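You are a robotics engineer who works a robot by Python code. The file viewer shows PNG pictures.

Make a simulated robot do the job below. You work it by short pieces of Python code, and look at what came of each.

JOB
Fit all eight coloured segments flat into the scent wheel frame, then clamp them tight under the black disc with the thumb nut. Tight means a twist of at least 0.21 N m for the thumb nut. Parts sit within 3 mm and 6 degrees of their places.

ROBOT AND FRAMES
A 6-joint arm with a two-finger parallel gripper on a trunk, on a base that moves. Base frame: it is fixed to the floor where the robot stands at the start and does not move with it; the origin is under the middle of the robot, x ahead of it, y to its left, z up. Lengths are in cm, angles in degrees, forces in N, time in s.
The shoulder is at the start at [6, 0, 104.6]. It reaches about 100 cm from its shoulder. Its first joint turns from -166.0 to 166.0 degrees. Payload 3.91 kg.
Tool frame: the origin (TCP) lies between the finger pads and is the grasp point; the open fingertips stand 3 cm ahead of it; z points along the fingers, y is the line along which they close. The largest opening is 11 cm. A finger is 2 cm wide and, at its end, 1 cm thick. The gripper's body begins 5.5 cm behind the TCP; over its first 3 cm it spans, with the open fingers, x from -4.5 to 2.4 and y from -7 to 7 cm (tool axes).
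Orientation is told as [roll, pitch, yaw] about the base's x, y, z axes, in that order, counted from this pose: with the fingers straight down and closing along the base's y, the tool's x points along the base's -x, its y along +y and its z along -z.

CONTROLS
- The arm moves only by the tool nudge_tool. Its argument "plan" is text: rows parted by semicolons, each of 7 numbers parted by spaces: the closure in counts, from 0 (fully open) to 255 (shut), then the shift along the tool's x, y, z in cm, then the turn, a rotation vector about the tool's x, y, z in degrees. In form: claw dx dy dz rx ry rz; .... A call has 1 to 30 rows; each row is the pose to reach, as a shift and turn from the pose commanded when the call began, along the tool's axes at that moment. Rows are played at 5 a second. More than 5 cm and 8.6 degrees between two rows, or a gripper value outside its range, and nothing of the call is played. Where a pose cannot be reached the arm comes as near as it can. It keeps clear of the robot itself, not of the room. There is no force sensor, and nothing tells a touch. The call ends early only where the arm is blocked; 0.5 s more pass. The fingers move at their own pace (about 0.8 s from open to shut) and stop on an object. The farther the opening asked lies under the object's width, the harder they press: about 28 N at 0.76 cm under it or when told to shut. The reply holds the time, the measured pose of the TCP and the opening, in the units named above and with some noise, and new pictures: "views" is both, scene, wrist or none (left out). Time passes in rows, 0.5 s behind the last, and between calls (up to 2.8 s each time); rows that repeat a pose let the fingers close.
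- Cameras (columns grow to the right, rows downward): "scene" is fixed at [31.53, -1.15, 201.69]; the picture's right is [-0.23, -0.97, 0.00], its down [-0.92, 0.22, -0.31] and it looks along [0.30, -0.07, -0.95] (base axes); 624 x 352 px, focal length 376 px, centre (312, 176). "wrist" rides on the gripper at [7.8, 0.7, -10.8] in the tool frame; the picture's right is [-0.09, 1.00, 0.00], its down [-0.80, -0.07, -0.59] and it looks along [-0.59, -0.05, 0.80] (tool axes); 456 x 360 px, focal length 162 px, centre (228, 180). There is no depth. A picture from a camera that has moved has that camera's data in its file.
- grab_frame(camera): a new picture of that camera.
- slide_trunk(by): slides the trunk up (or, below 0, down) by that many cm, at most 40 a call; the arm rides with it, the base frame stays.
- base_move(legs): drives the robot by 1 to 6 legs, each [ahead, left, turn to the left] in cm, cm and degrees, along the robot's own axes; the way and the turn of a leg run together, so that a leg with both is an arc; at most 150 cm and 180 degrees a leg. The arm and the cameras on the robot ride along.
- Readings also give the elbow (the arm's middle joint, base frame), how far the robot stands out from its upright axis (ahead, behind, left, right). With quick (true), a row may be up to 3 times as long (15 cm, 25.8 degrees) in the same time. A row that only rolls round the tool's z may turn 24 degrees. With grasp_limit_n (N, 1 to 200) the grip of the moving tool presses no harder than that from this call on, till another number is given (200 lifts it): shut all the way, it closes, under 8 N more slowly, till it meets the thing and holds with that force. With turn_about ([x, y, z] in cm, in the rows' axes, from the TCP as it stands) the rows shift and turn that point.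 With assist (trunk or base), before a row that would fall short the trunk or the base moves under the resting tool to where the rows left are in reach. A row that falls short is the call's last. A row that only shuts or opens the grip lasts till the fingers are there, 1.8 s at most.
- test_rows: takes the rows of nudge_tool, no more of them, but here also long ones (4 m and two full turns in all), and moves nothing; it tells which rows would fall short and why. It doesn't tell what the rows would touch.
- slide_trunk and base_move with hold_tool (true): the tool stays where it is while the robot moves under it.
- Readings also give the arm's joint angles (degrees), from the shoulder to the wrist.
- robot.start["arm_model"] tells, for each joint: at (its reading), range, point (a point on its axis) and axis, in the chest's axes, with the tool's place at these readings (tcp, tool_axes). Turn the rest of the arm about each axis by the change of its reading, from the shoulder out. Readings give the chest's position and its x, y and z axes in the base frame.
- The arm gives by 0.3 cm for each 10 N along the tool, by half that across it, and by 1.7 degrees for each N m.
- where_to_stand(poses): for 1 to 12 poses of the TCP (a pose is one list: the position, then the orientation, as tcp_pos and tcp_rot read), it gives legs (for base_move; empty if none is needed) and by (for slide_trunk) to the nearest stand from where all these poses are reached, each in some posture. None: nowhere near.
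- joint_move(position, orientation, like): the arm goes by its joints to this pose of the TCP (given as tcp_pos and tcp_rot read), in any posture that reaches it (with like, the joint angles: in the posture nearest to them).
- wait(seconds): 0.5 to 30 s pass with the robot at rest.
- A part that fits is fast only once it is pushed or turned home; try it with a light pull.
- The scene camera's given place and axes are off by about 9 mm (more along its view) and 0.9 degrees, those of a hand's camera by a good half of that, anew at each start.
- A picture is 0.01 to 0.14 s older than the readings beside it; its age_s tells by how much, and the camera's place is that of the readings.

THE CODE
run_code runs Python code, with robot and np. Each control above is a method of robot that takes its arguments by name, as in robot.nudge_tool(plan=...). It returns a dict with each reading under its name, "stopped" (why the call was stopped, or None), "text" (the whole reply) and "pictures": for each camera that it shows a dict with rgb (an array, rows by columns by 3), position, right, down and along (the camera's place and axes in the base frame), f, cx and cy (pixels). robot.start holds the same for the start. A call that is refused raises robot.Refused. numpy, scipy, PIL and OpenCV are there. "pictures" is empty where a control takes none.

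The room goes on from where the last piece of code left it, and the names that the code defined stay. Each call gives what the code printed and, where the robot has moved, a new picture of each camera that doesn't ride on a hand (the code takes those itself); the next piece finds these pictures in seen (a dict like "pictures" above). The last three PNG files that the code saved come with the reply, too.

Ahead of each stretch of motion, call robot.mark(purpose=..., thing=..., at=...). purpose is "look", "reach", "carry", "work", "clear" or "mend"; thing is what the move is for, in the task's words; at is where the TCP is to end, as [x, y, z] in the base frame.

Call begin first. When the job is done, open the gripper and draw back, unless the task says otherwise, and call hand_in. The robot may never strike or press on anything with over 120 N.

Request:
begin()

```text
The code runs in /workdir/runs/start0.
clock: 0.0
tcp_pos: [23.36, 41.44, 114.02]
tcp_rot: [-0.1, 0.1, 0.0]
opening: 11.01
joint angles: [-75.5, 20.0, 0.0, 81.6, 0.0, 78.3, 75.5]
elbow: [8.62, 9.9, 146.9]
trunk travel left (down, up): [-46.1, 7.9]
robot x, y, heading: [-0.04, 0.2, -0.2]
stands out: [28.0, 28.0, 48.4, 28.0]
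chest position: [0.04, 0.17, 104.54]
chest axes: [[1.0, 0.0, 0.0001], [0.0, 1.0, -0.0012], [-0.0001, 0.0012, 1.0]]
at 0 s; pictures: scene
```

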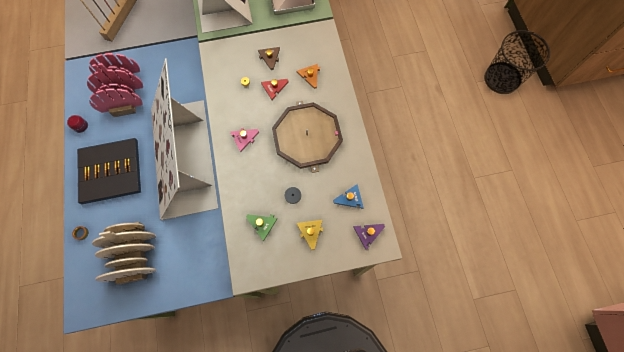

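```python
import numpy as np, cv2, json
from PIL import Image
print({k:v for k,v in robot.start.items() if k not in ('pictures',)})
r=robot.grab_frame(camera='scene')
print(r.keys())
p=r['pictures']['scene']
print({k:v for k,v in p.items() if k!='rgb'})
im=p['rgb']
def up(im,box,s,name):
    x0,y0,x1,y1=box
    c=cv2.resize(im[y0:y1,x0:x1],None,fx=s,fy=s,interpolation=cv2.INTER_CUBIC)
    Image.fromarray(c).save(name)
up(im,(200,20,410,280),5,'a.png')
r=robot.grab_frame(camera='wrist')
w=r['pictures']['wrist']
print({k:v for k,v in w.items() if k!='rgb'})
up(w['rgb'],(0,0,456,360),2.5,'b.png')
```

```text
{'stopped': None, 'text': 'clock: 0.0\ntcp_pos: [23.36, 41.44, 114.02]\ntcp_rot: [-0.1, 0.1, 0.0]\nopening: 11.01\njoint angles: [-75.5, 20.0, 0.0, 81.6, 0.0, 78.3, 75.5]\nelbow: [8.62, 9.9, 146.9]\ntrunk travel left (down, up): [-46.1, 7.9]\nrobot x, y, heading: [-0.04, 0.2, -0.2]\nstands out: [28.0, 28.0, 48.4, 28.0]\nchest position: [0.04, 0.17, 104.54]\nchest axes: [[1.0, 0.0, 0.0001], [0.0, 1.0, -0.0012], [-0.0001, 0.0012, 1.0]]', 'clock': 0.0, 'tcp_pos': [23.36, 41.44, 114.02], 'tcp_rot': [-0.1, 0.1, 0.0], 'opening': 11.01, 'joint angles': [-75.5, 20.0, 0.0, 81.6, 0.0, 78.3, 75.5], 'elbow': [8.62, 9.9, 146.9], 'trunk travel left (down, up)': [-46.1, 7.9], 'robot x, y, heading': [-0.04, 0.2, -0.2], 'stands out': [28.0, 28.0, 48.4, 28.0], 'chest position': [0.04, 0.17, 104.54], 'chest axes': [[1.0, 0.0, 0.0001], [0.0, 1.0, -0.0012], [-0.0001, 0.0012, 1.0]], 'arm_model': {'at': [-75.55, 20.04, 0.0, 81.61, 0.0, 78.34, 75.55], 'range': [[-164.0, 164.0], [-84.0, 118.0], [0.0, 0.0], [2.0, 152.0], [-164.0, 164.0], [-115.0, 115.0], [-172.0, 172.0]], 'point': [[6.01, -0.11, -17.99], [6.01, -0.13, 0.01], [7.12, 4.14, 12.14], [8.52, 9.54, 42.13], [11.08, 19.5, 34.92], [23.37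, 41.1, 30.0], [23.37, 41.11, 23.0]], 'axis': [[-0.0001, 0.0012, -1.0], [-0.9684, 0.2495, 0.0004], [0.0, 0.0, 0.0], [-0.9684, 0.2495, 0.0004], [0.2444, 0.9487, -0.2008], [-0.9684, 0.2495, 0.0004], [-0.0001, 0.0014, -1.0]], 'slides': [False, False, False, False, False, False, False], 'tcp': [23.37, 41.13, 9.5], 'tool_axes': [[-1.0, 0.0, 0.0001], [0.0, 1.0, 0.0014], [-0.0001, 0.0014, -1.0]]}}
dict_keys(['stopped', 'text', 'taken', 'pictures'])
{'position': array([ 31.53,  -1.15, 201.69]), 'right': array([-0.2289, -0.9734,  0.    ]), 'down': array([-0.9248,  0.2175, -0.312 ]), 'along': array([ 0.3037, -0.0714, -0.9501]), 'f': 375.8, 'cx': 312.0, 'cy': 176.0, 'age_s': 0.102}
{'position': array([ 15.51,  42.08, 124.87]), 'right': array([8.93e-02, 9.96e-01, 2.00e-04]), 'down': array([ 0.8005, -0.0718,  0.595 ]), 'along': array([ 0.5926, -0.053 , -0.8038]), 'f': 162.2, 'cx': 228.0, 'cy': 180.0, 'age_s': 0.028}
at 0 s; pictures: a.png, b.png
```

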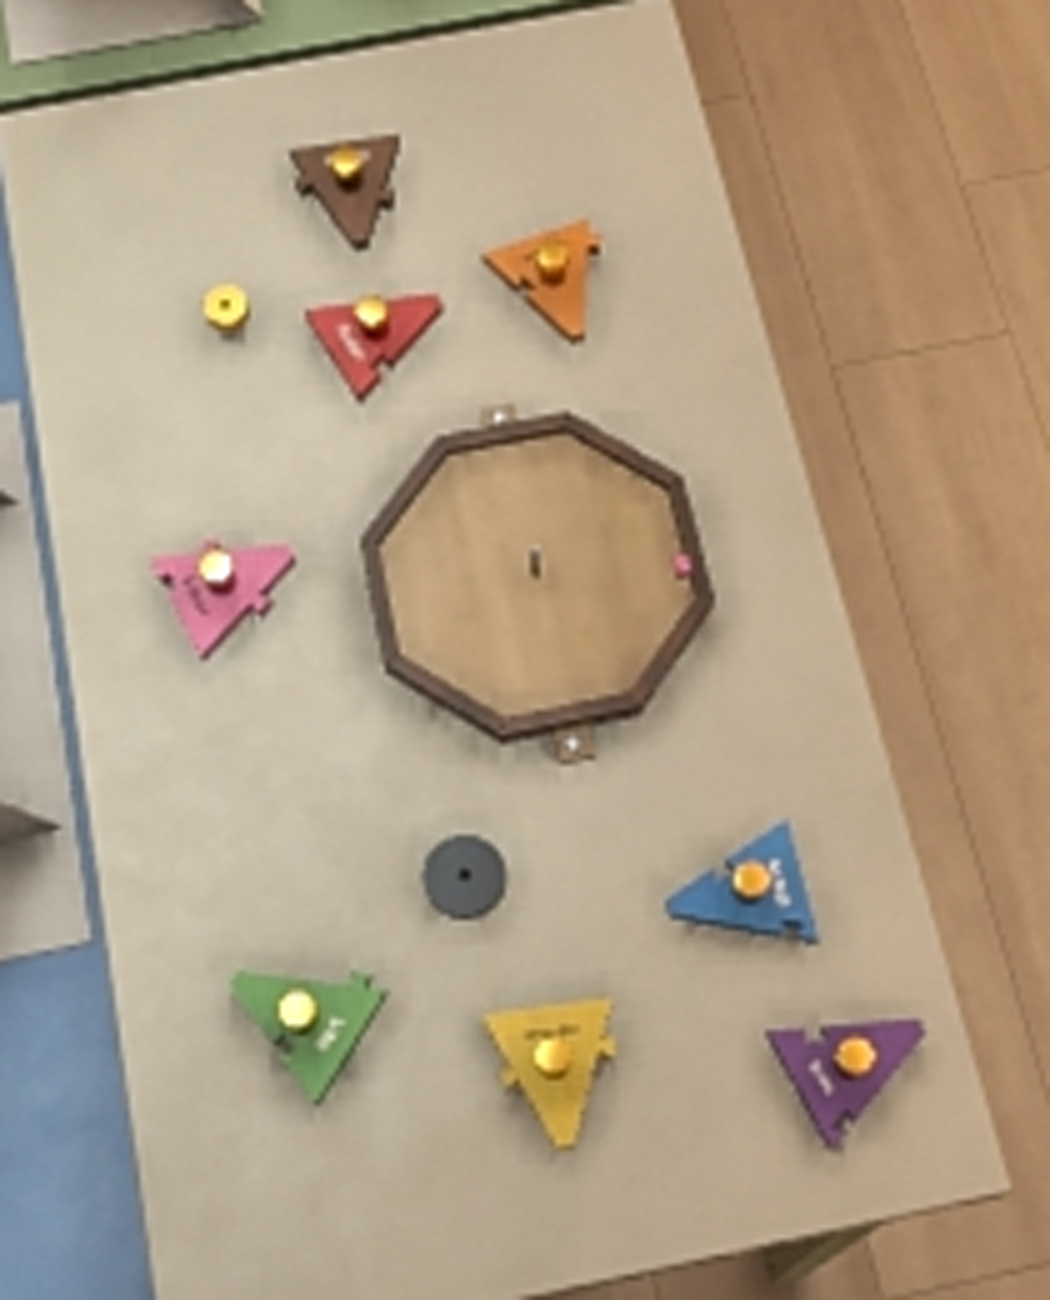

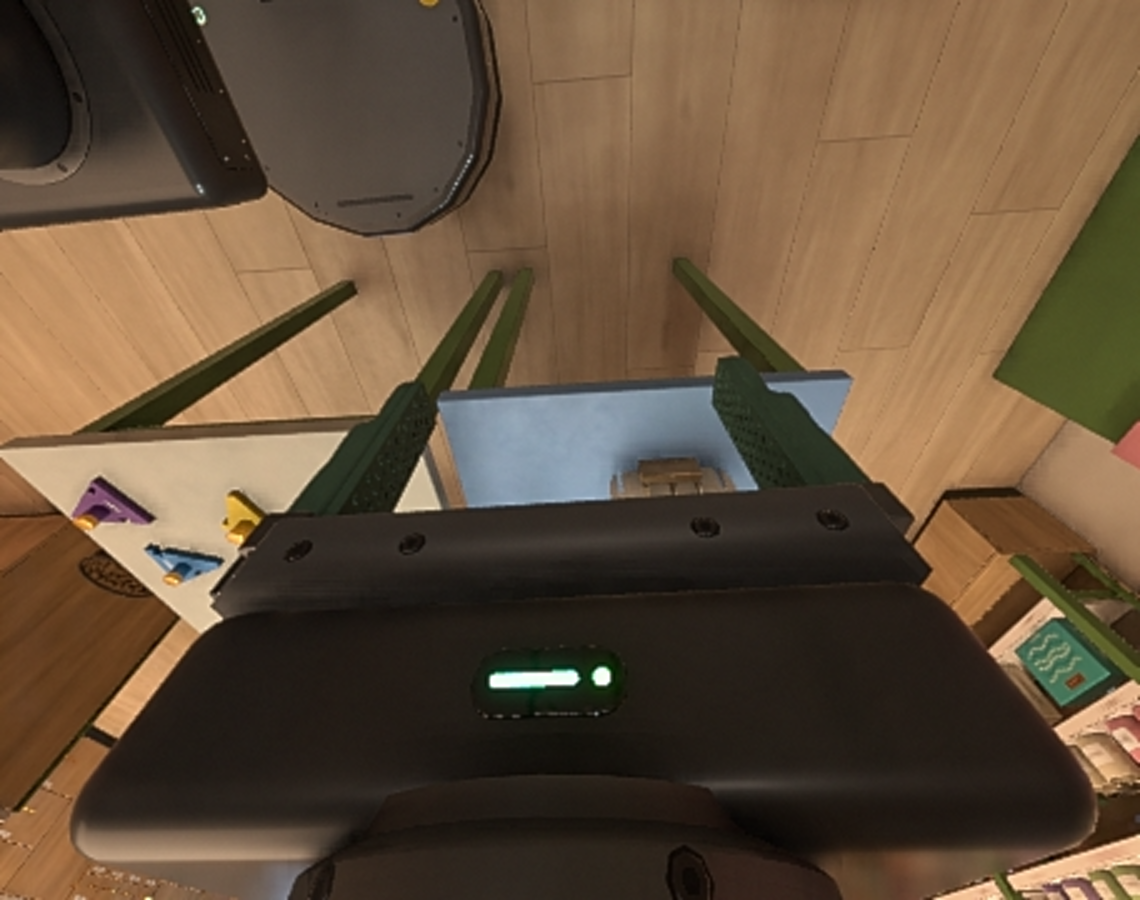

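```python
def avg(cam,n=12):
    ps=[robot.grab_frame(camera=cam)['pictures'][cam] for _ in range(n)]
    p=dict(ps[-1]); p['rgb']=np.mean([q['rgb'].astype(float) for q in ps],0).round().astype(np.uint8)
    p['f32']=np.mean([q['rgb'].astype(np.float32) for q in ps],0)
    for k in ('position','right','down','along'): p[k]=np.mean([q[k] for q in ps],0)
    return p
S0=avg('scene',24); W0=avg('wrist',12)
def ray(p,u,v):
    d=np.array(p['along'])+np.array(p['right'])*(u-p['cx'])/p['f']+np.array(p['down'])*(v-p['cy'])/p['f']
    return np.array(p['position']),d/np.linalg.norm(d)
def onz(p,u,v,z):
    o,d=ray(p,u,v); return o+d*(z-o[2])/d[2]
def proj(p,X):
    X=np.asarray(X,float)-p['position']
    z=X@p['along']
    return np.stack([p['cx']+p['f']*(X@p['right'])/z,p['cy']+p['f']*(X@p['down'])/z],-1)
def tri(obs):
    A=np.zeros((3,3));b=np.zeros(3)
    for p,u,v in obs:
        o,d=ray(p,u,v);M=np.eye(3)-np.outer(d,d);A+=M;b+=M@o
    X=np.linalg.solve(A,b)
    return X,[np.round(proj(p,X)-[u,v],1) for p,u,v in obs]
print(tri([(S0,200+856/5,20+1056/5),(W0,87/2.5,520/2.5)]))
print(tri([(S0,200+750/5,20+881/5),(W0,172/2.5,579/2.5)]))
print(tri([(S0,200+1010/5,20+1190/5),(W0,2/2.5,447/2.5)]))
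print(tri([(S0,233.5,295),(W0,400/2.5,424/2.5)]))
up(S0['rgb'],(220,35,355,165),9,'a.png')
up(S0['rgb'],(230,155,400,265),8,'b.png')
up(W0['rgb'],(0,160,130,260),9,'c.png')
```

```text
(array([ 47.09407441, -22.74031332,  88.69034042]), [array([-1.5, -1.7]), array([-2.3, -1.4])])
(array([ 58.92877675, -19.21256483,  89.23200665]), [array([-1.5, -1.4]), array([-1.7, -1.1])])
(array([ 37.74693187, -30.44285783,  84.55081615]), [array([-1.7, -2.4]), array([-3.3, -2. ])])
(array([38.10066047, 20.94767534, 86.84424579]), [array([-0.5, -0.4]), array([-0.5, -0.5])])
at 0 s; pictures: a.png, b.png, c.png
```

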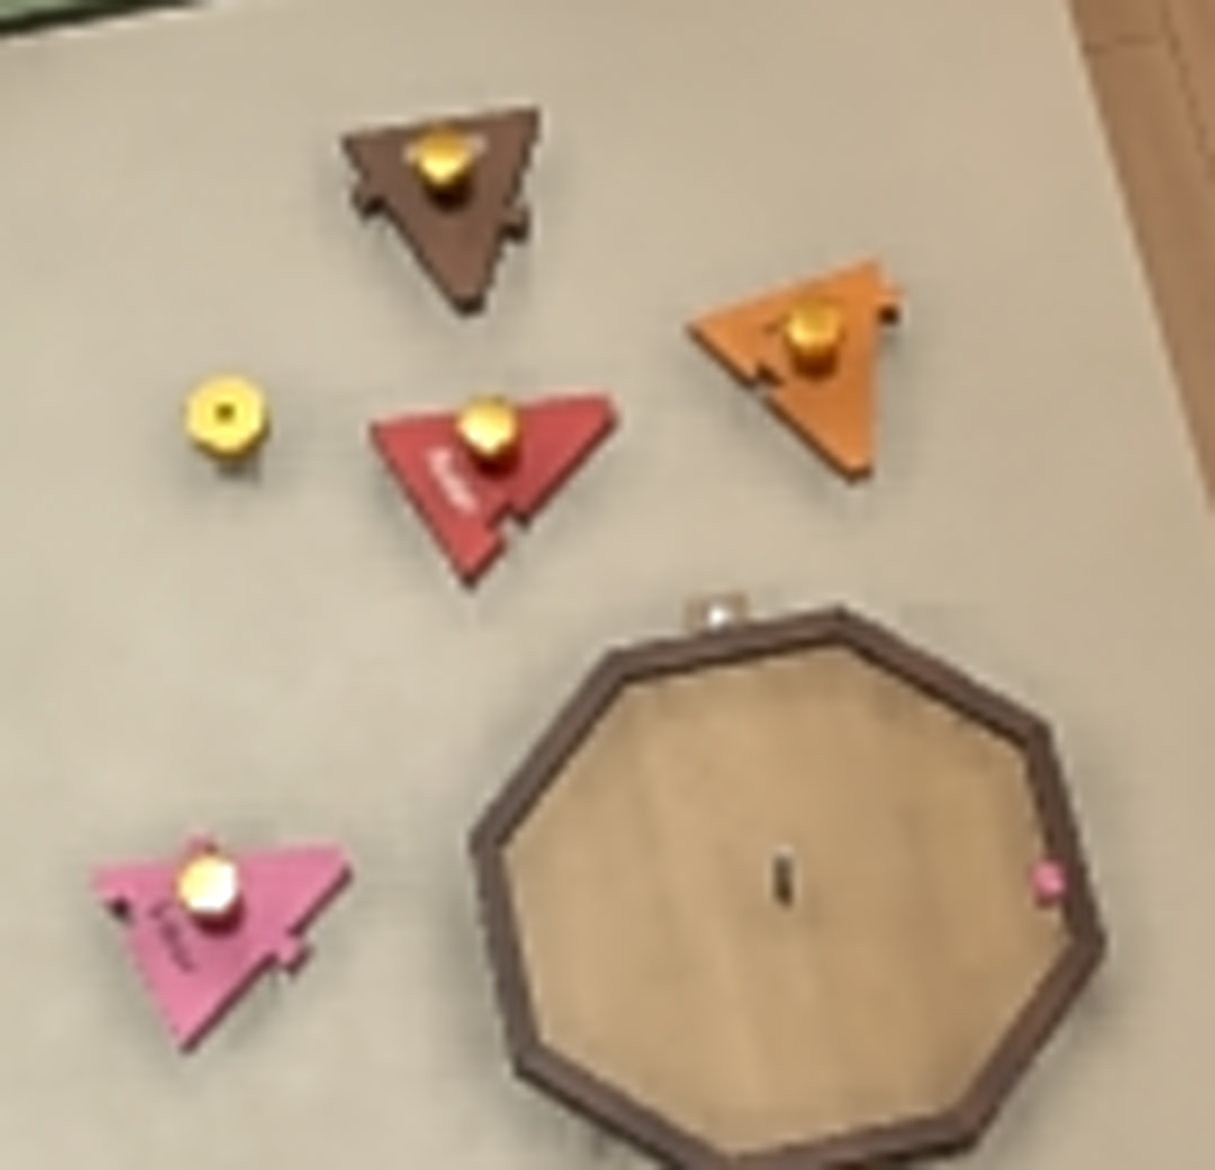

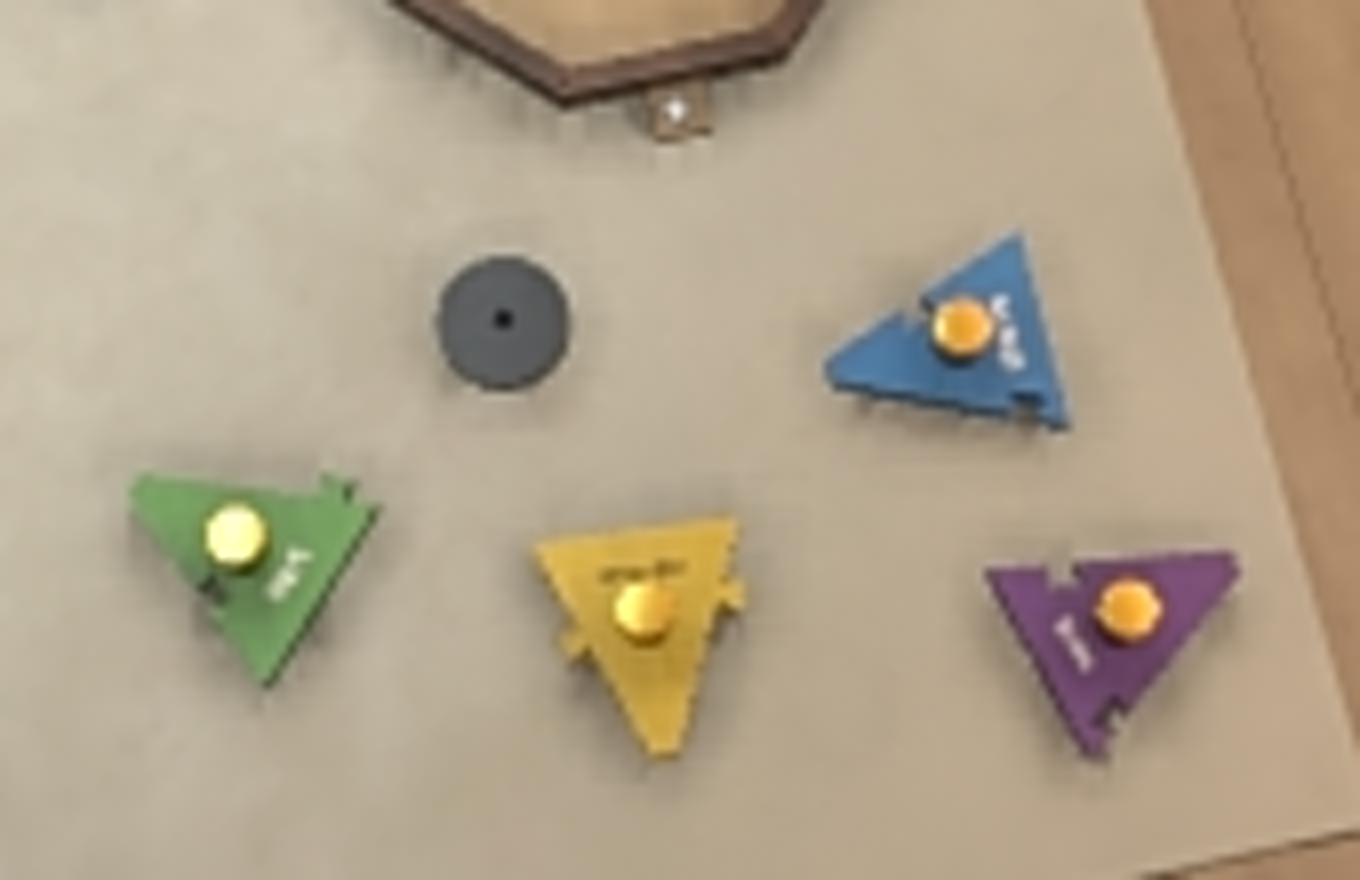

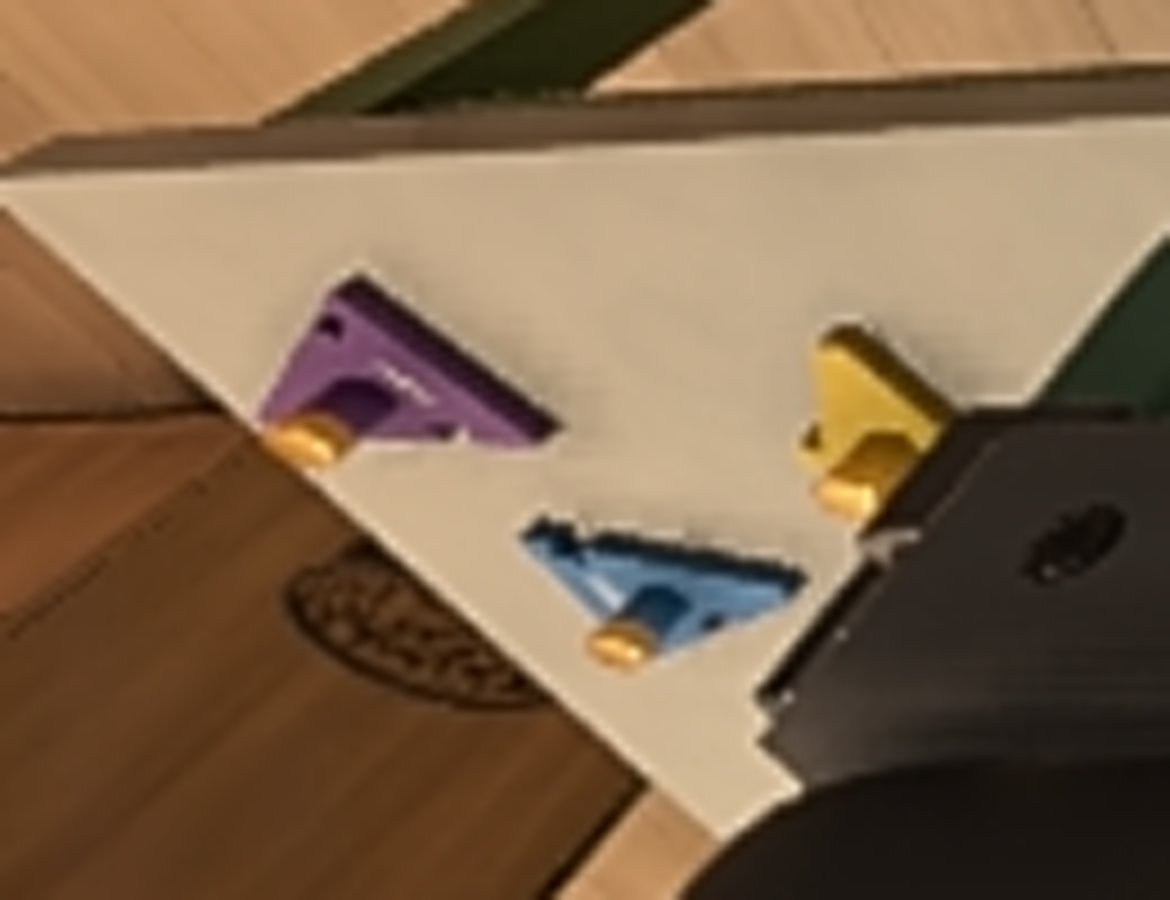

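```python
def rect(p,z,x0,x1,y0,y1,s=20,src=None,grid=0,interp=cv2.INTER_CUBIC):
    # picture: up = +x, left = +y
    xs=x1-(np.arange(int((x1-x0)*s))+.5)/s; ys=y1-(np.arange(int((y1-y0)*s))+.5)/s
    X,Y=np.meshgrid(xs,ys,indexing='ij')
    P=np.stack([X,Y,np.full_like(X,z)],-1)
    uv=proj(p,P).astype(np.float32)
    dep=(P-p['position'])@p['along']
    uv[dep<0.5]=-100
    o=cv2.remap(p['rgb'] if src is None else src,uv[...,0]-0.5,uv[...,1]-0.5,interp)
    if grid:
        o=np.ascontiguousarray(o)
        for x in np.arange(np.ceil(x0/grid)*grid,x1,grid):
            r_=int((x1-x)*s); cv2.line(o,(0,r_),(12,r_),(255,0,0),1); cv2.putText(o,f'{x:g}',(14,r_+4),0,0.45,(255,0,0),1)
            for y in np.arange(np.ceil(y0/grid)*grid,y1,grid):
                c=int((y1-y)*s); cv2.drawMarker(o,(c,r_),(0,0,255),cv2.MARKER_CROSS,5,1)
        for y in np.arange(np.ceil(y0/grid)*grid,y1,grid):
            c=int((y1-y)*s); cv2.line(o,(c,0),(c,12),(255,0,0),1); cv2.putText(o,f'{y:g}',(c-8,26),0,0.45,(255,0,0),1)
    return o
def save(o,n): Image.fromarray(np.clip(o,0,255).astype(np.uint8)).save(n)
save(rect(S0,86,35,125,-35,30,14,grid=5),'a.png')
```

```text
at 0 s; pictures: a.png
```

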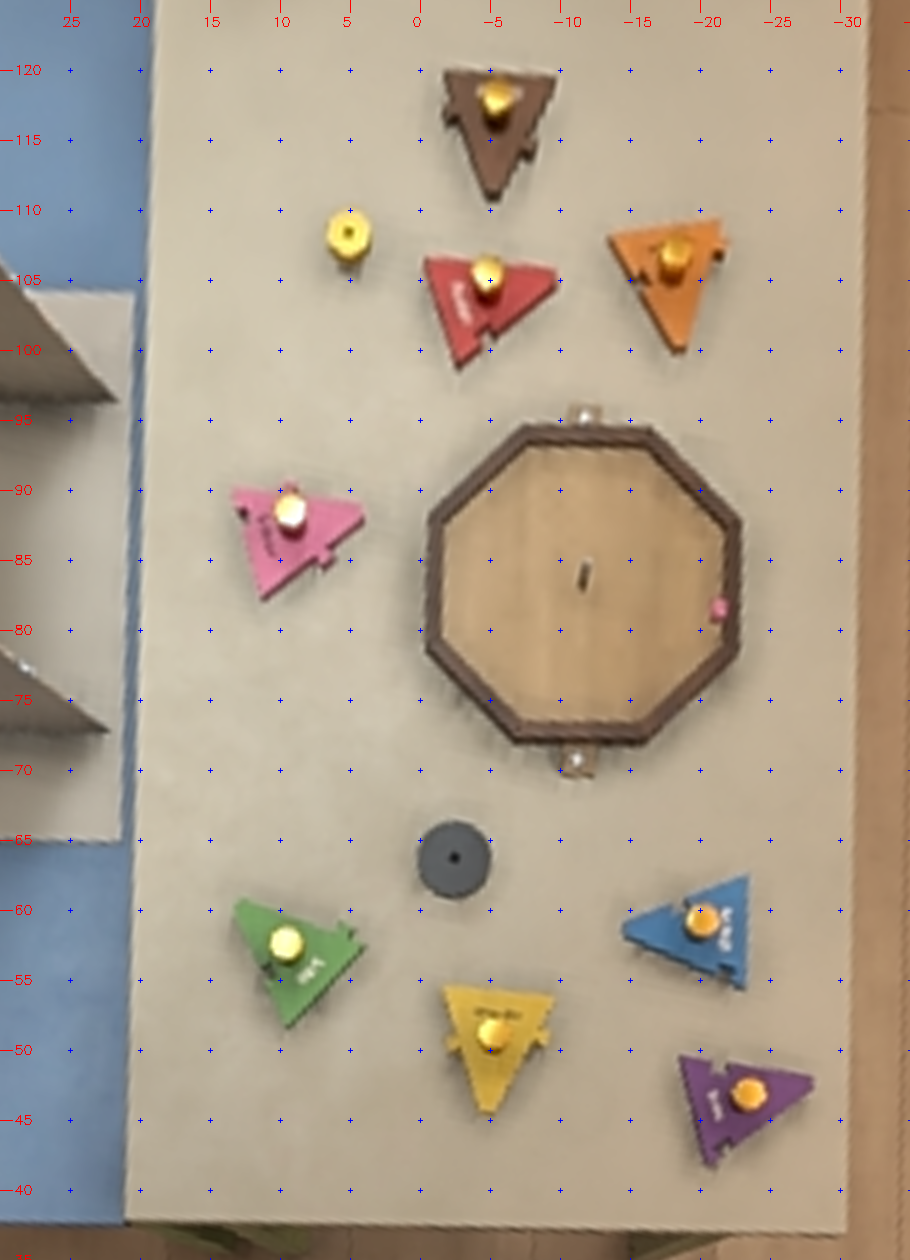

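```python
save(rect(S0,0,-40,200,-200,60,4,grid=20),'a.png')
up(S0['rgb'],(312,0,624,352),3.5,'b.png')
poses=[[116,-5,88,0,0,90],[107,5,88,0,0,90],[57,9,88,0,0,90],[46.5,-23,88,0,0,90],[83,-11.5,88,0,0,90],[87,9,95,0,0,90]]
r=robot.where_to_stand(poses=poses); print(r['text'])
```

```text
legs: [[67.5, -52.5, 0.0]]
by: 0.0
at 0 s; pictures: scene, a.png, b.png
```

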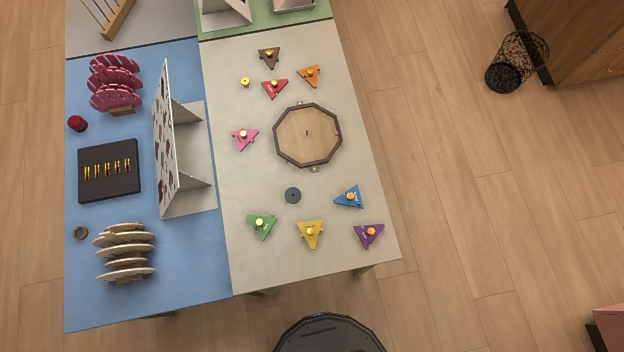

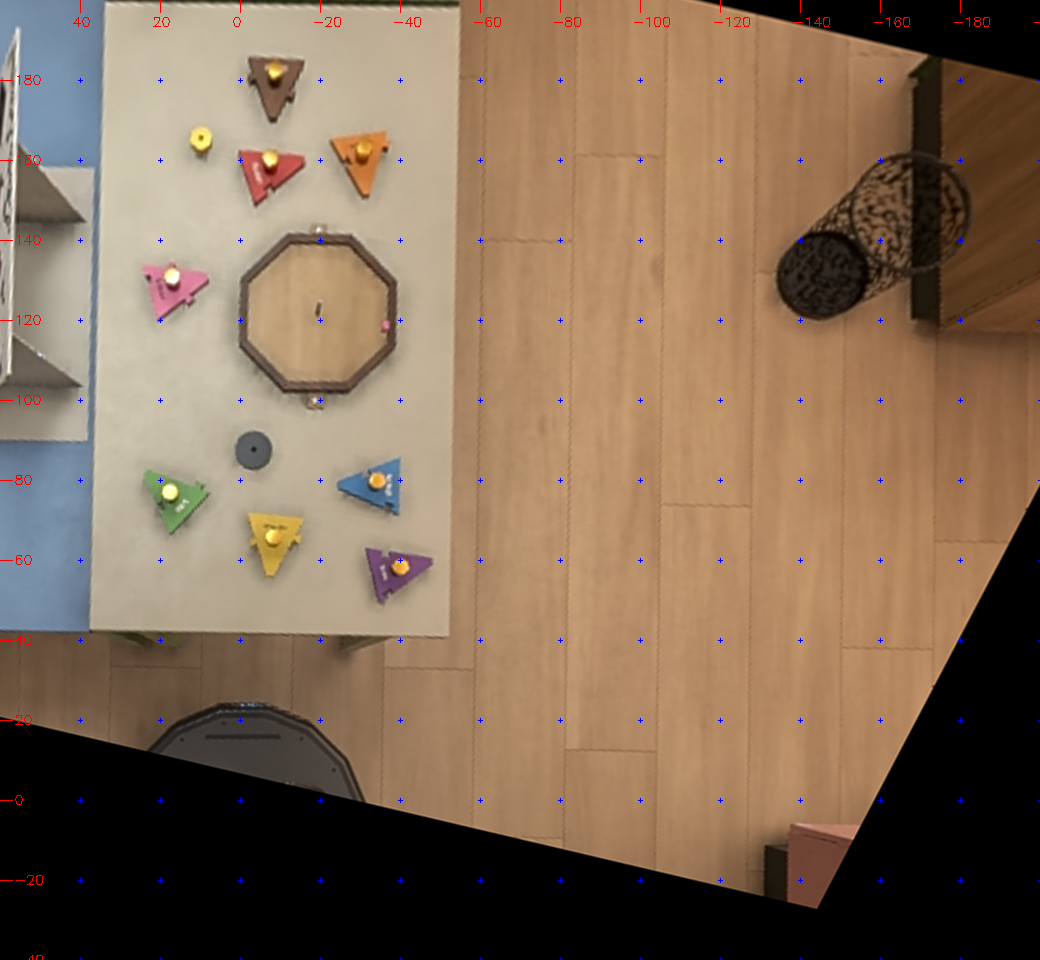

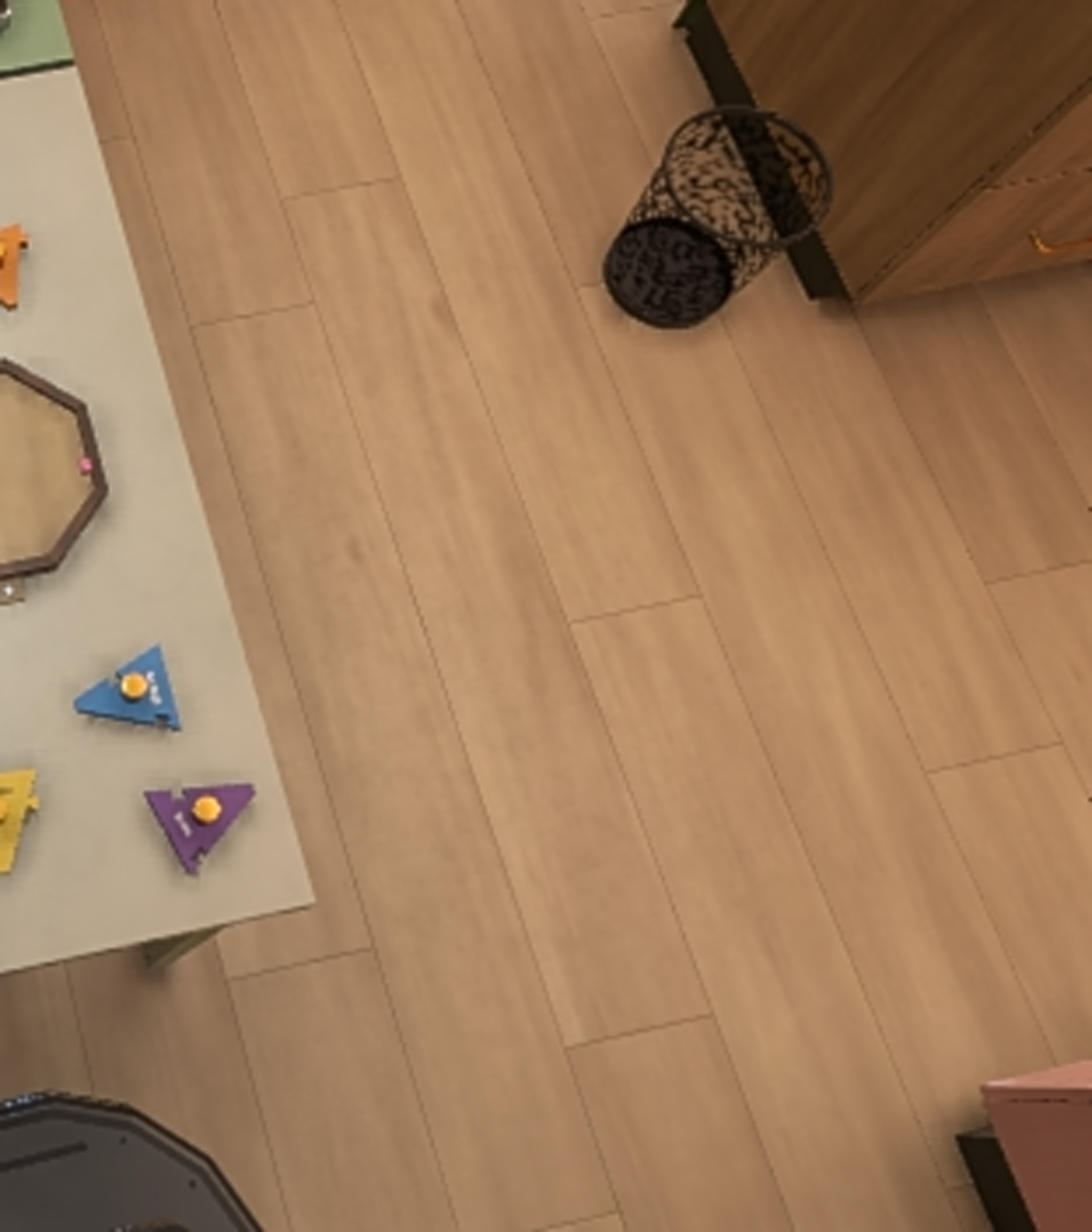

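```python
robot.mark(purpose='reach',thing='pink segment (stand at the long side of the table)',at=[40,-40,114])
r=robot.base_move(legs=[[0,-25,0],[0,-62.8,90],[1,-41,0]])
print(r['text'])
print({k:v for k,v in r['pictures']['scene'].items() if k!='rgb'})
W1=avg('wrist',6); up(W1['rgb'],(0,0,456,360),2.5,'b.png')
```

```text
clock: 7.9
tcp_pos: [39.48, -41.06, 113.93]
tcp_rot: [-0.1, 0.1, 89.5]
opening: 11.01
joint angles: [-75.6, 20.1, 0.0, 81.5, 0.0, 78.4, 75.6]
elbow: [71.22, -56.19, 146.75]
trunk travel left (down, up): [-46.1, 7.9]
robot x, y, heading: [81.06, -64.6, 89.2]
stands out: [28.0, 28.0, 48.5, 28.0]
chest position: [80.59, -64.74, 104.63]
chest axes: [[0.0089, 1.0, 0.0001], [-1.0, 0.0089, -0.0017], [-0.0017, -0.0001, 1.0]]
cut short: leg 2
{'position': array([ 31.53,  -1.15, 201.69]), 'right': array([-0.2289, -0.9734,  0.    ]), 'down': array([-0.9248,  0.2175, -0.312 ]), 'along': array([ 0.3037, -0.0714, -0.9501]), 'f': 375.8, 'cx': 312.0, 'cy': 176.0, 'age_s': 0.059}
at 8 s; pictures: scene, b.png
```

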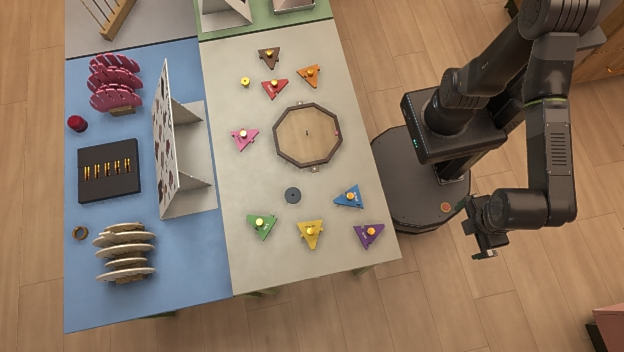

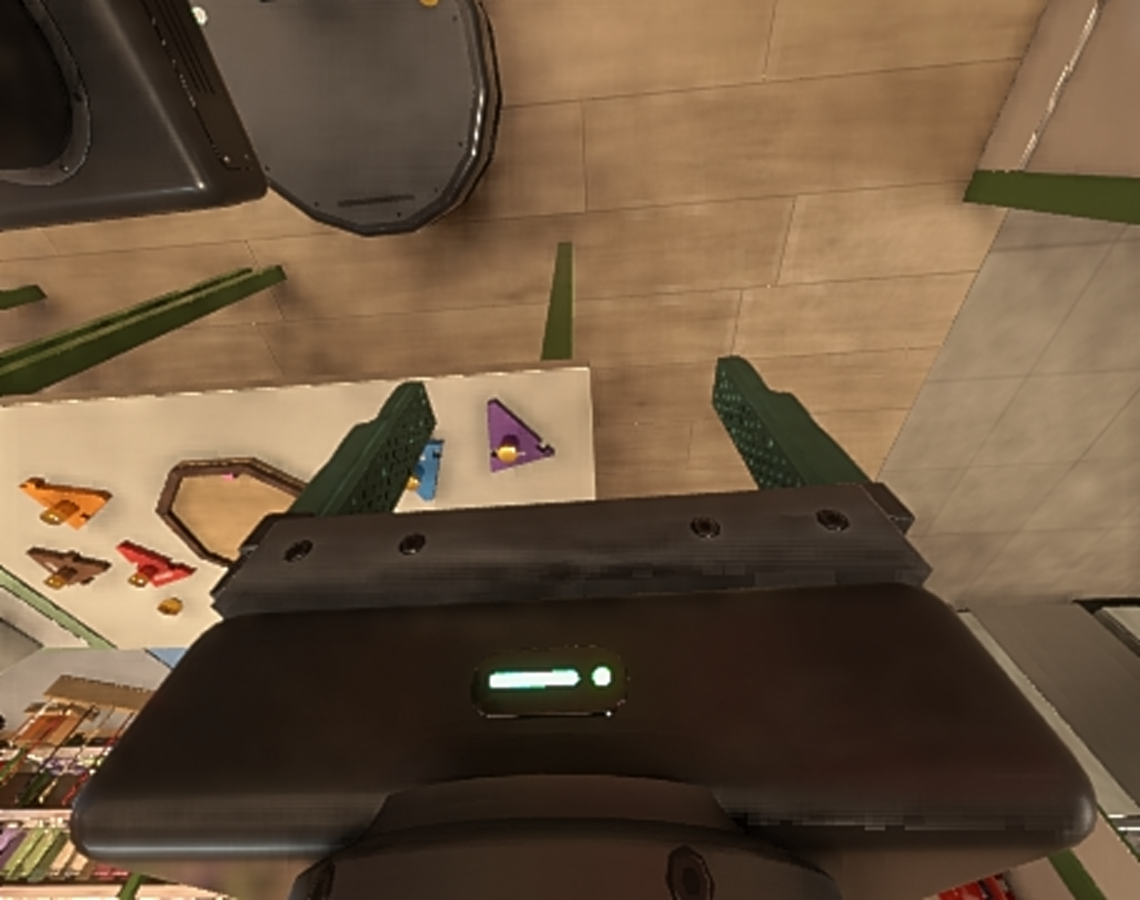

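```python
from scipy.spatial.transform import Rotation as Rot
for i in range(5):
    q=robot.grab_frame(camera='wrist'); p=q['pictures']['wrist']; print(p['position'],p['right'],p['along'],p['age_s'])
print(q['text'],q['taken'])
D=np.diag([-1.,1,-1])
def Rof(rpy): return Rot.from_euler('xyz',rpy,degrees=True).as_matrix()@D
def rpy(R): return Rot.from_matrix(R@D).as_euler('xyz',degrees=True)
def camR(p):
    M=np.stack([p['right'],p['down'],p['along']],1); U,_,Vt=np.linalg.svd(M); return U@Vt
for rr,W in ((robot.start,W0),(r,W1)):
    R=Rof(rr['tcp_rot']); print(R.T@(W['position']-rr['tcp_pos']), '\n',R.T@camR(W))
```

```text
[ 38.69 -48.72 124.84] [-0.9952  0.0975 -0.0028] [ 0.0604  0.5926 -0.8032] 0.019
[ 38.69 -48.72 124.84] [-0.9952  0.0975 -0.0028] [ 0.0604  0.5926 -0.8032] 0.019
[ 38.69 -48.72 124.84] [-0.9952  0.0975 -0.0028] [ 0.0604  0.5926 -0.8032] 0.019
[ 38.69 -48.72 124.84] [-0.9952  0.0975 -0.0028] [ 0.0604  0.5926 -0.8032] 0.019
[ 38.69 -48.72 124.84] [-0.9952  0.0975 -0.0028] [ 0.0604  0.5926 -0.8032] 0.019
taken 
[  7.86892486   0.62108615 -10.83738315] 
 [[-0.08927241 -0.79948761 -0.59401179]
 [ 0.99600513 -0.0728888  -0.05158497]
 [-0.00205526 -0.5962439   0.80280071]]
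[  7.68563215   0.70410541 -10.89784814] 
 [[-8.88194813e-02 -7.99158953e-01 -5.94521713e-01]
 [ 9.96047279e-01 -7.06884702e-02 -5.37862253e-02]
 [ 9.57913051e-04 -5.96948999e-01  8.02278614e-01]]
at 8 s; pictures: none, as the robot has not moved
```

```python
from scipy.interpolate import PchipInterpolator
class St: pass
G=St(); G.p=np.array(r['tcp_pos'],float); G.rpy=np.array([0,0,r['tcp_rot'][2]],float); G.claw=0; G.log=[]; G.views={}
def claw_of(w): return float(np.clip(255*(1-w/11.0),0,255))
def rows_for(poses,claws):
    R0=Rof(G.rpy); out=[]
    for q,c in zip(poses,claws):
        d=R0.T@(q[:3]-G.p); rv=Rot.from_matrix(R0.T@Rof(q[3:6])).as_rotvec(degrees=True)
        out.append(f"{int(round(c))} "+" ".join(f"{x:.4f}" for x in (*d,*rv)))
    return "; ".join(out)
def path(wps,vmax=4.4,wmax=8.0,nmin=1,ease=True):
    P=np.array([[*G.p,*G.rpy]]+[[*w[:3],*( [0,0,w[3]] if len(w)==4 else w[3:6])] for w in wps],float)
    seg=np.maximum(np.linalg.norm(np.diff(P[:,:3],axis=0),axis=1)/vmax,np.linalg.norm(np.diff(P[:,3:],axis=0),axis=1)/wmax)+1e-6
    t=np.r_[0,np.cumsum(seg)]; f=PchipInterpolator(t,P) if len(P)>2 else (lambda s:P[0]+np.outer(s/t[-1],P[1]-P[0]))
    ss=np.linspace(0,t[-1],600); Q=f(ss)
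    dl=np.maximum(np.linalg.norm(np.diff(Q[:,:3],axis=0),axis=1)/vmax,np.linalg.norm(np.diff(Q[:,3:],axis=0),axis=1)/wmax)+1e-9
    L=np.r_[0,np.cumsum(dl)]
    n=max(nmin,int(np.ceil(L[-1]+(1.0 if ease and L[-1]>0.7 else 0))))
    w=np.ones(n)
    if ease and n>2: w[0]=0.55; w[-1]=0.45
    s=np.cumsum(w)/w.sum()*L[-1]
    return f(np.interp(s,L,ss))
def play(Q,claws,show=True,**kw):
    for i in range(0,len(Q),30):
        q=Q[i:i+30]; c=claws[i:i+30]
        r=robot.nudge_tool(plan=rows_for(q,c),views='none',**kw)
        G.p=np.array(q[-1][:3]); G.rpy=np.array(q[-1][3:6]); G.claw=c[-1]; G.r=r
        G.log.append((G.p.copy(),G.rpy.copy(),r))
        if r['stopped']: print('STOPPED',r['text']); return r
    if show: print('cmd',G.p.round(2),G.rpy.round(2),'| got',r['tcp_pos'],r['tcp_rot'],'open',r['opening'],'j',r['joint angles'],'t',r['clock'])
    extra=[l for l in r['text'].split('\n') if l.split(':')[0] not in ('clock','tcp_pos','tcp_rot','opening','joint angles','elbow','trunk travel left (down, up)','robot x, y, heading','stands out','chest position','chest axes')]
    if extra: print(extra)
    return r
def go(wps,claw=None,vmax=4.4,wmax=8.0,nmin=1,ease=True,**kw):
    Q=path(wps,vmax,wmax,nmin,ease); c=G.claw if claw is None else claw
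    return play(Q,[c]*len(Q),**kw)
def snap(name,show='a.png',s=2.5):
    p=robot.grab_frame(camera='wrist')['pictures']['wrist']
    p=dict(p); p['cmd']=(G.p.copy(),G.rpy.copy()); p['tcp']=(np.array(G.r['tcp_pos']),np.array(G.r['tcp_rot'])); p['open']=G.r['opening']; p['j']=G.r['joint angles']
    G.views[name]=p
    if show: up(p['rgb'],(0,0,456,230),s,show)
    return p
a=robot.grab_frame(camera='wrist')['pictures']['wrist']['rgb'];b=robot.grab_frame(camera='wrist')['pictures']['wrist']['rgb'];print(np.abs(a.astype(int)-b).mean())
G.r=r; snap('v0',None)
robot.mark(purpose='reach',thing='pink segment',at=[87.3,9,90])
go([[55,-23,106,66]])
snap('v1',s=3)
```

```text
1.4153001137102015
cmd [ 55. -23. 106.] [ 0.  0. 66.] | got [55.16, -23.11, 106.05] [0.0, -0.2, 66.0] open 11.01 j [-44.7, 23.5, 0.0, 90.9, -0.2, 65.5, 68.3] t 10.3
["joints allow a turn about the tool's z of: [100.0, -240.0]"]
at 10 s; pictures: scene, a.png
```

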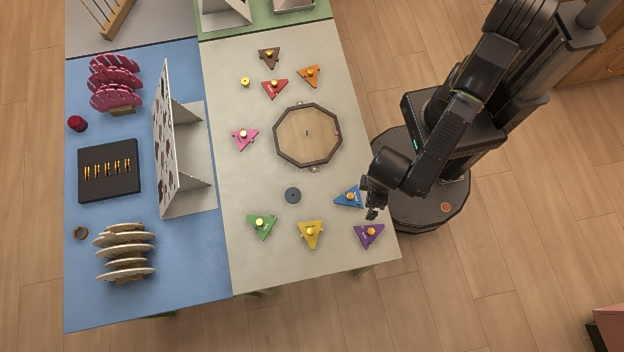

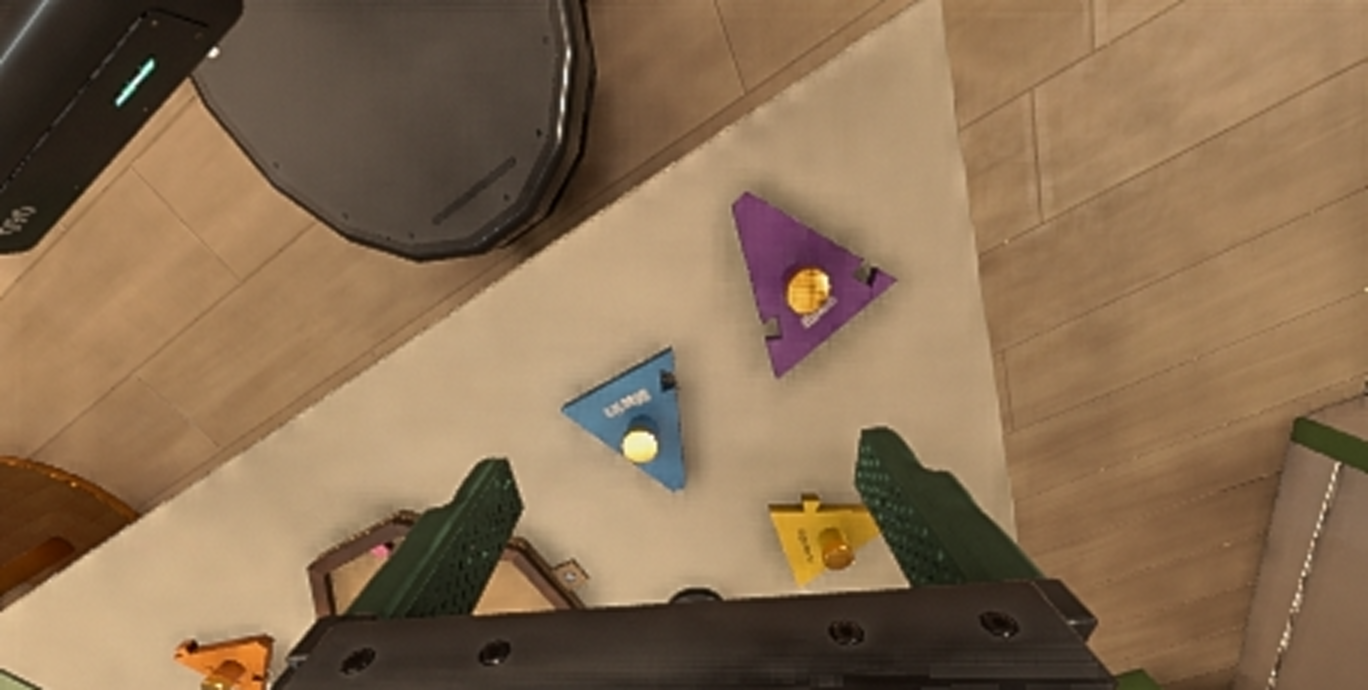

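```python
def snap(name,show='a.png',s=3,n=10):
    p=avg('wrist',n); p['cmd']=(G.p.copy(),G.rpy.copy()); p['tcp']=(np.array(G.r['tcp_pos']),np.array(G.r['tcp_rot'])); p['open']=G.r['opening']; p['j']=G.r['joint angles']
    G.views[name]=p
    if show: up(p['rgb'],(0,0,456,230),s,show)
    return p
snap('v1',None)
go([[82,-3,102,35]])
snap('v2')
```

```text
cmd [ 82.  -3. 102.] [ 0.  0. 35.] | got [82.15, -3.0, 102.21] [0.1, 0.0, 35.0] open 11.01 j [-5.8, 39.7, 0.0, 72.3, 0.1, 67.8, 60.3] t 13.3
["joints allow a turn about the tool's z of: [110.0, -230.0]"]
at 13 s; pictures: scene, a.png
```

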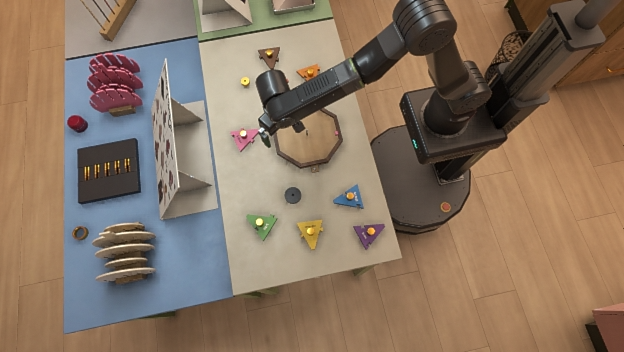

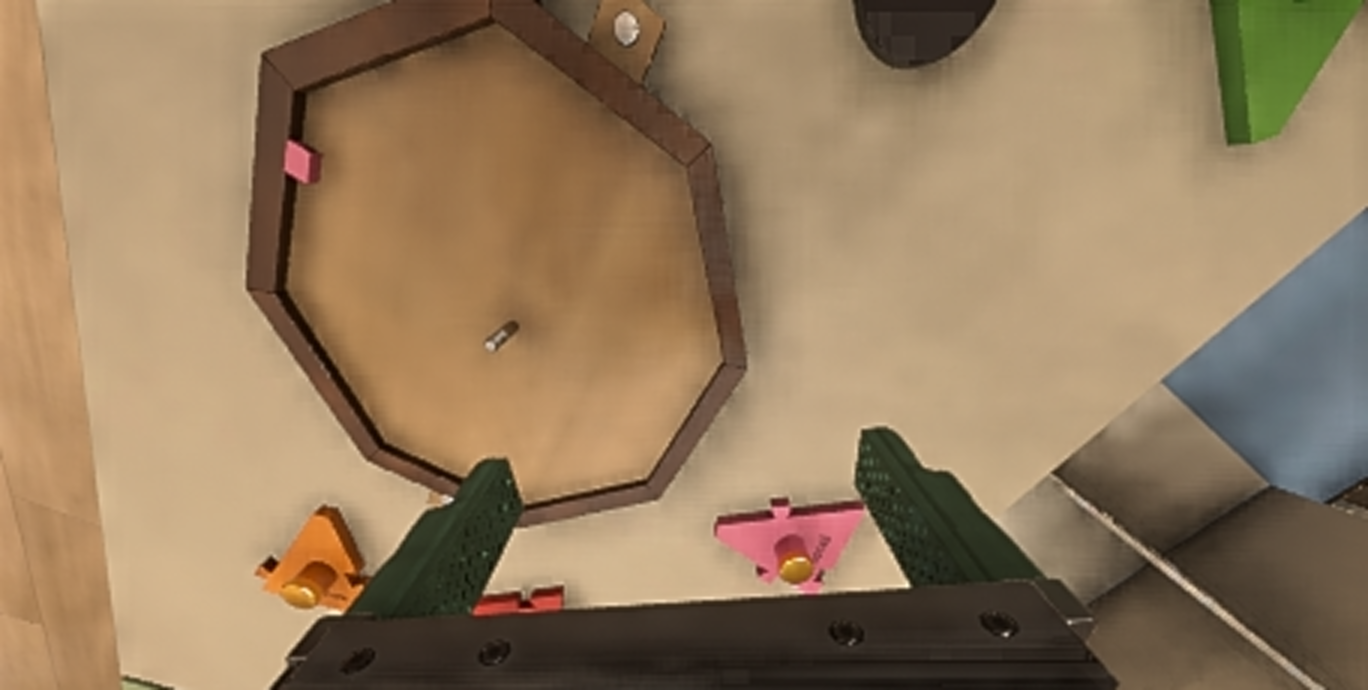

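```python
V=G.views
h=0.0
print('purple knob',tri([(V['v0'],507/2.5,453/2.5),(V['v1'],808/3,289/3)]))
print('purple knob',tri([(V['v0'],507/2.5,453/2.5),(V['v1'],808/3,289/3),(W0,305/9,160+443/9)]))
print('table corner',tri([(V['v0'],590/2.5,367/2.5),(V['v1'],941/3,-8/3),(W0,-2/9,160+187/9)]))
print('screw',tri([(V['v1'],569/3,575/3),(V['v2'],626/3,28/3)]))
print('key',tri([(V['v1'],380/3,549/3),(V['v2'],299/3,161/3),(V['v0'],231/2.5,476/2.5)]))
print('orange knob',tri([(V['v0'],53/2.5,517/2.5),(V['v2'],301/3,594/3)]))
print('pink knob',tri([(S0,220+208/9,35+886/9),(V['v2'],795/3,569/3)]))
for k in V:
    p=V[k]; R=Rof(p['tcp'][1]); R2=Rof(p['cmd'][1]); print(k,R.T@(p['position']-p['tcp'][0]),R2.T@(p['position']-p['cmd'][0]),Rot.from_matrix(R2.T@camR(p)).as_euler('xyz',degrees=True))
save(rect(V['v2'],86,60,110,-28,22,22,grid=5),'a.png')
save(rect(V['v1'],86,36,76,-35,5,25,grid=5),'b.png')
```

```text
purple knob (array([ 48.13022811, -23.00321547,  89.716632  ]), [array([0.2, 0.1]), array([-0.4, -0.1])])
purple knob (array([ 48.09652477, -22.73028689,  89.06927537]), [array([ 0.8, -0.5]), array([-0.5,  0.7]), array([0. , 0.5])])
table corner (array([ 38.52829085, -30.10208242,  85.27842125]), [array([-0.1,  0.3]), array([-2.3,  2.5]), array([-1.6, -0.6])])
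screw (array([ 72.42871552, -11.25929518,  86.23400779]), [array([1. , 0.2]), array([-2.1,  0.7])])
key (array([ 82.75371842, -21.14190716,  87.34570839]), [array([1.1, 0.1]), array([-1.8,  0.3]), array([ 0. , -0.2])])
orange knob (array([107.32124497, -17.96942361,  88.87829425]), [array([ 0.5, -0.1]), array([-0.4,  0.4])])
pink knob (array([87.8021062 ,  8.89024607, 89.37922631]), [array([-0.3, -2.7]), array([ 2.7, -3.9])])
v0 [  7.68563215   0.70410541 -10.89784814] [  7.66660229   0.72312466 -10.91      ] [-36.56099328  -0.1633709   95.09543864]
v1 [  7.70309928   0.66912175 -10.99695583] [  7.77685103   0.47821344 -11.02      ] [-3.65625753e+01  3.19708887e-02  9.50839555e+01]
v2 [  7.84731535   0.78902555 -10.69863919] [  7.72444255   0.68431524 -10.91      ] [-36.43360464   0.16860811  95.13395783]
at 13 s; pictures: a.png, b.png
```

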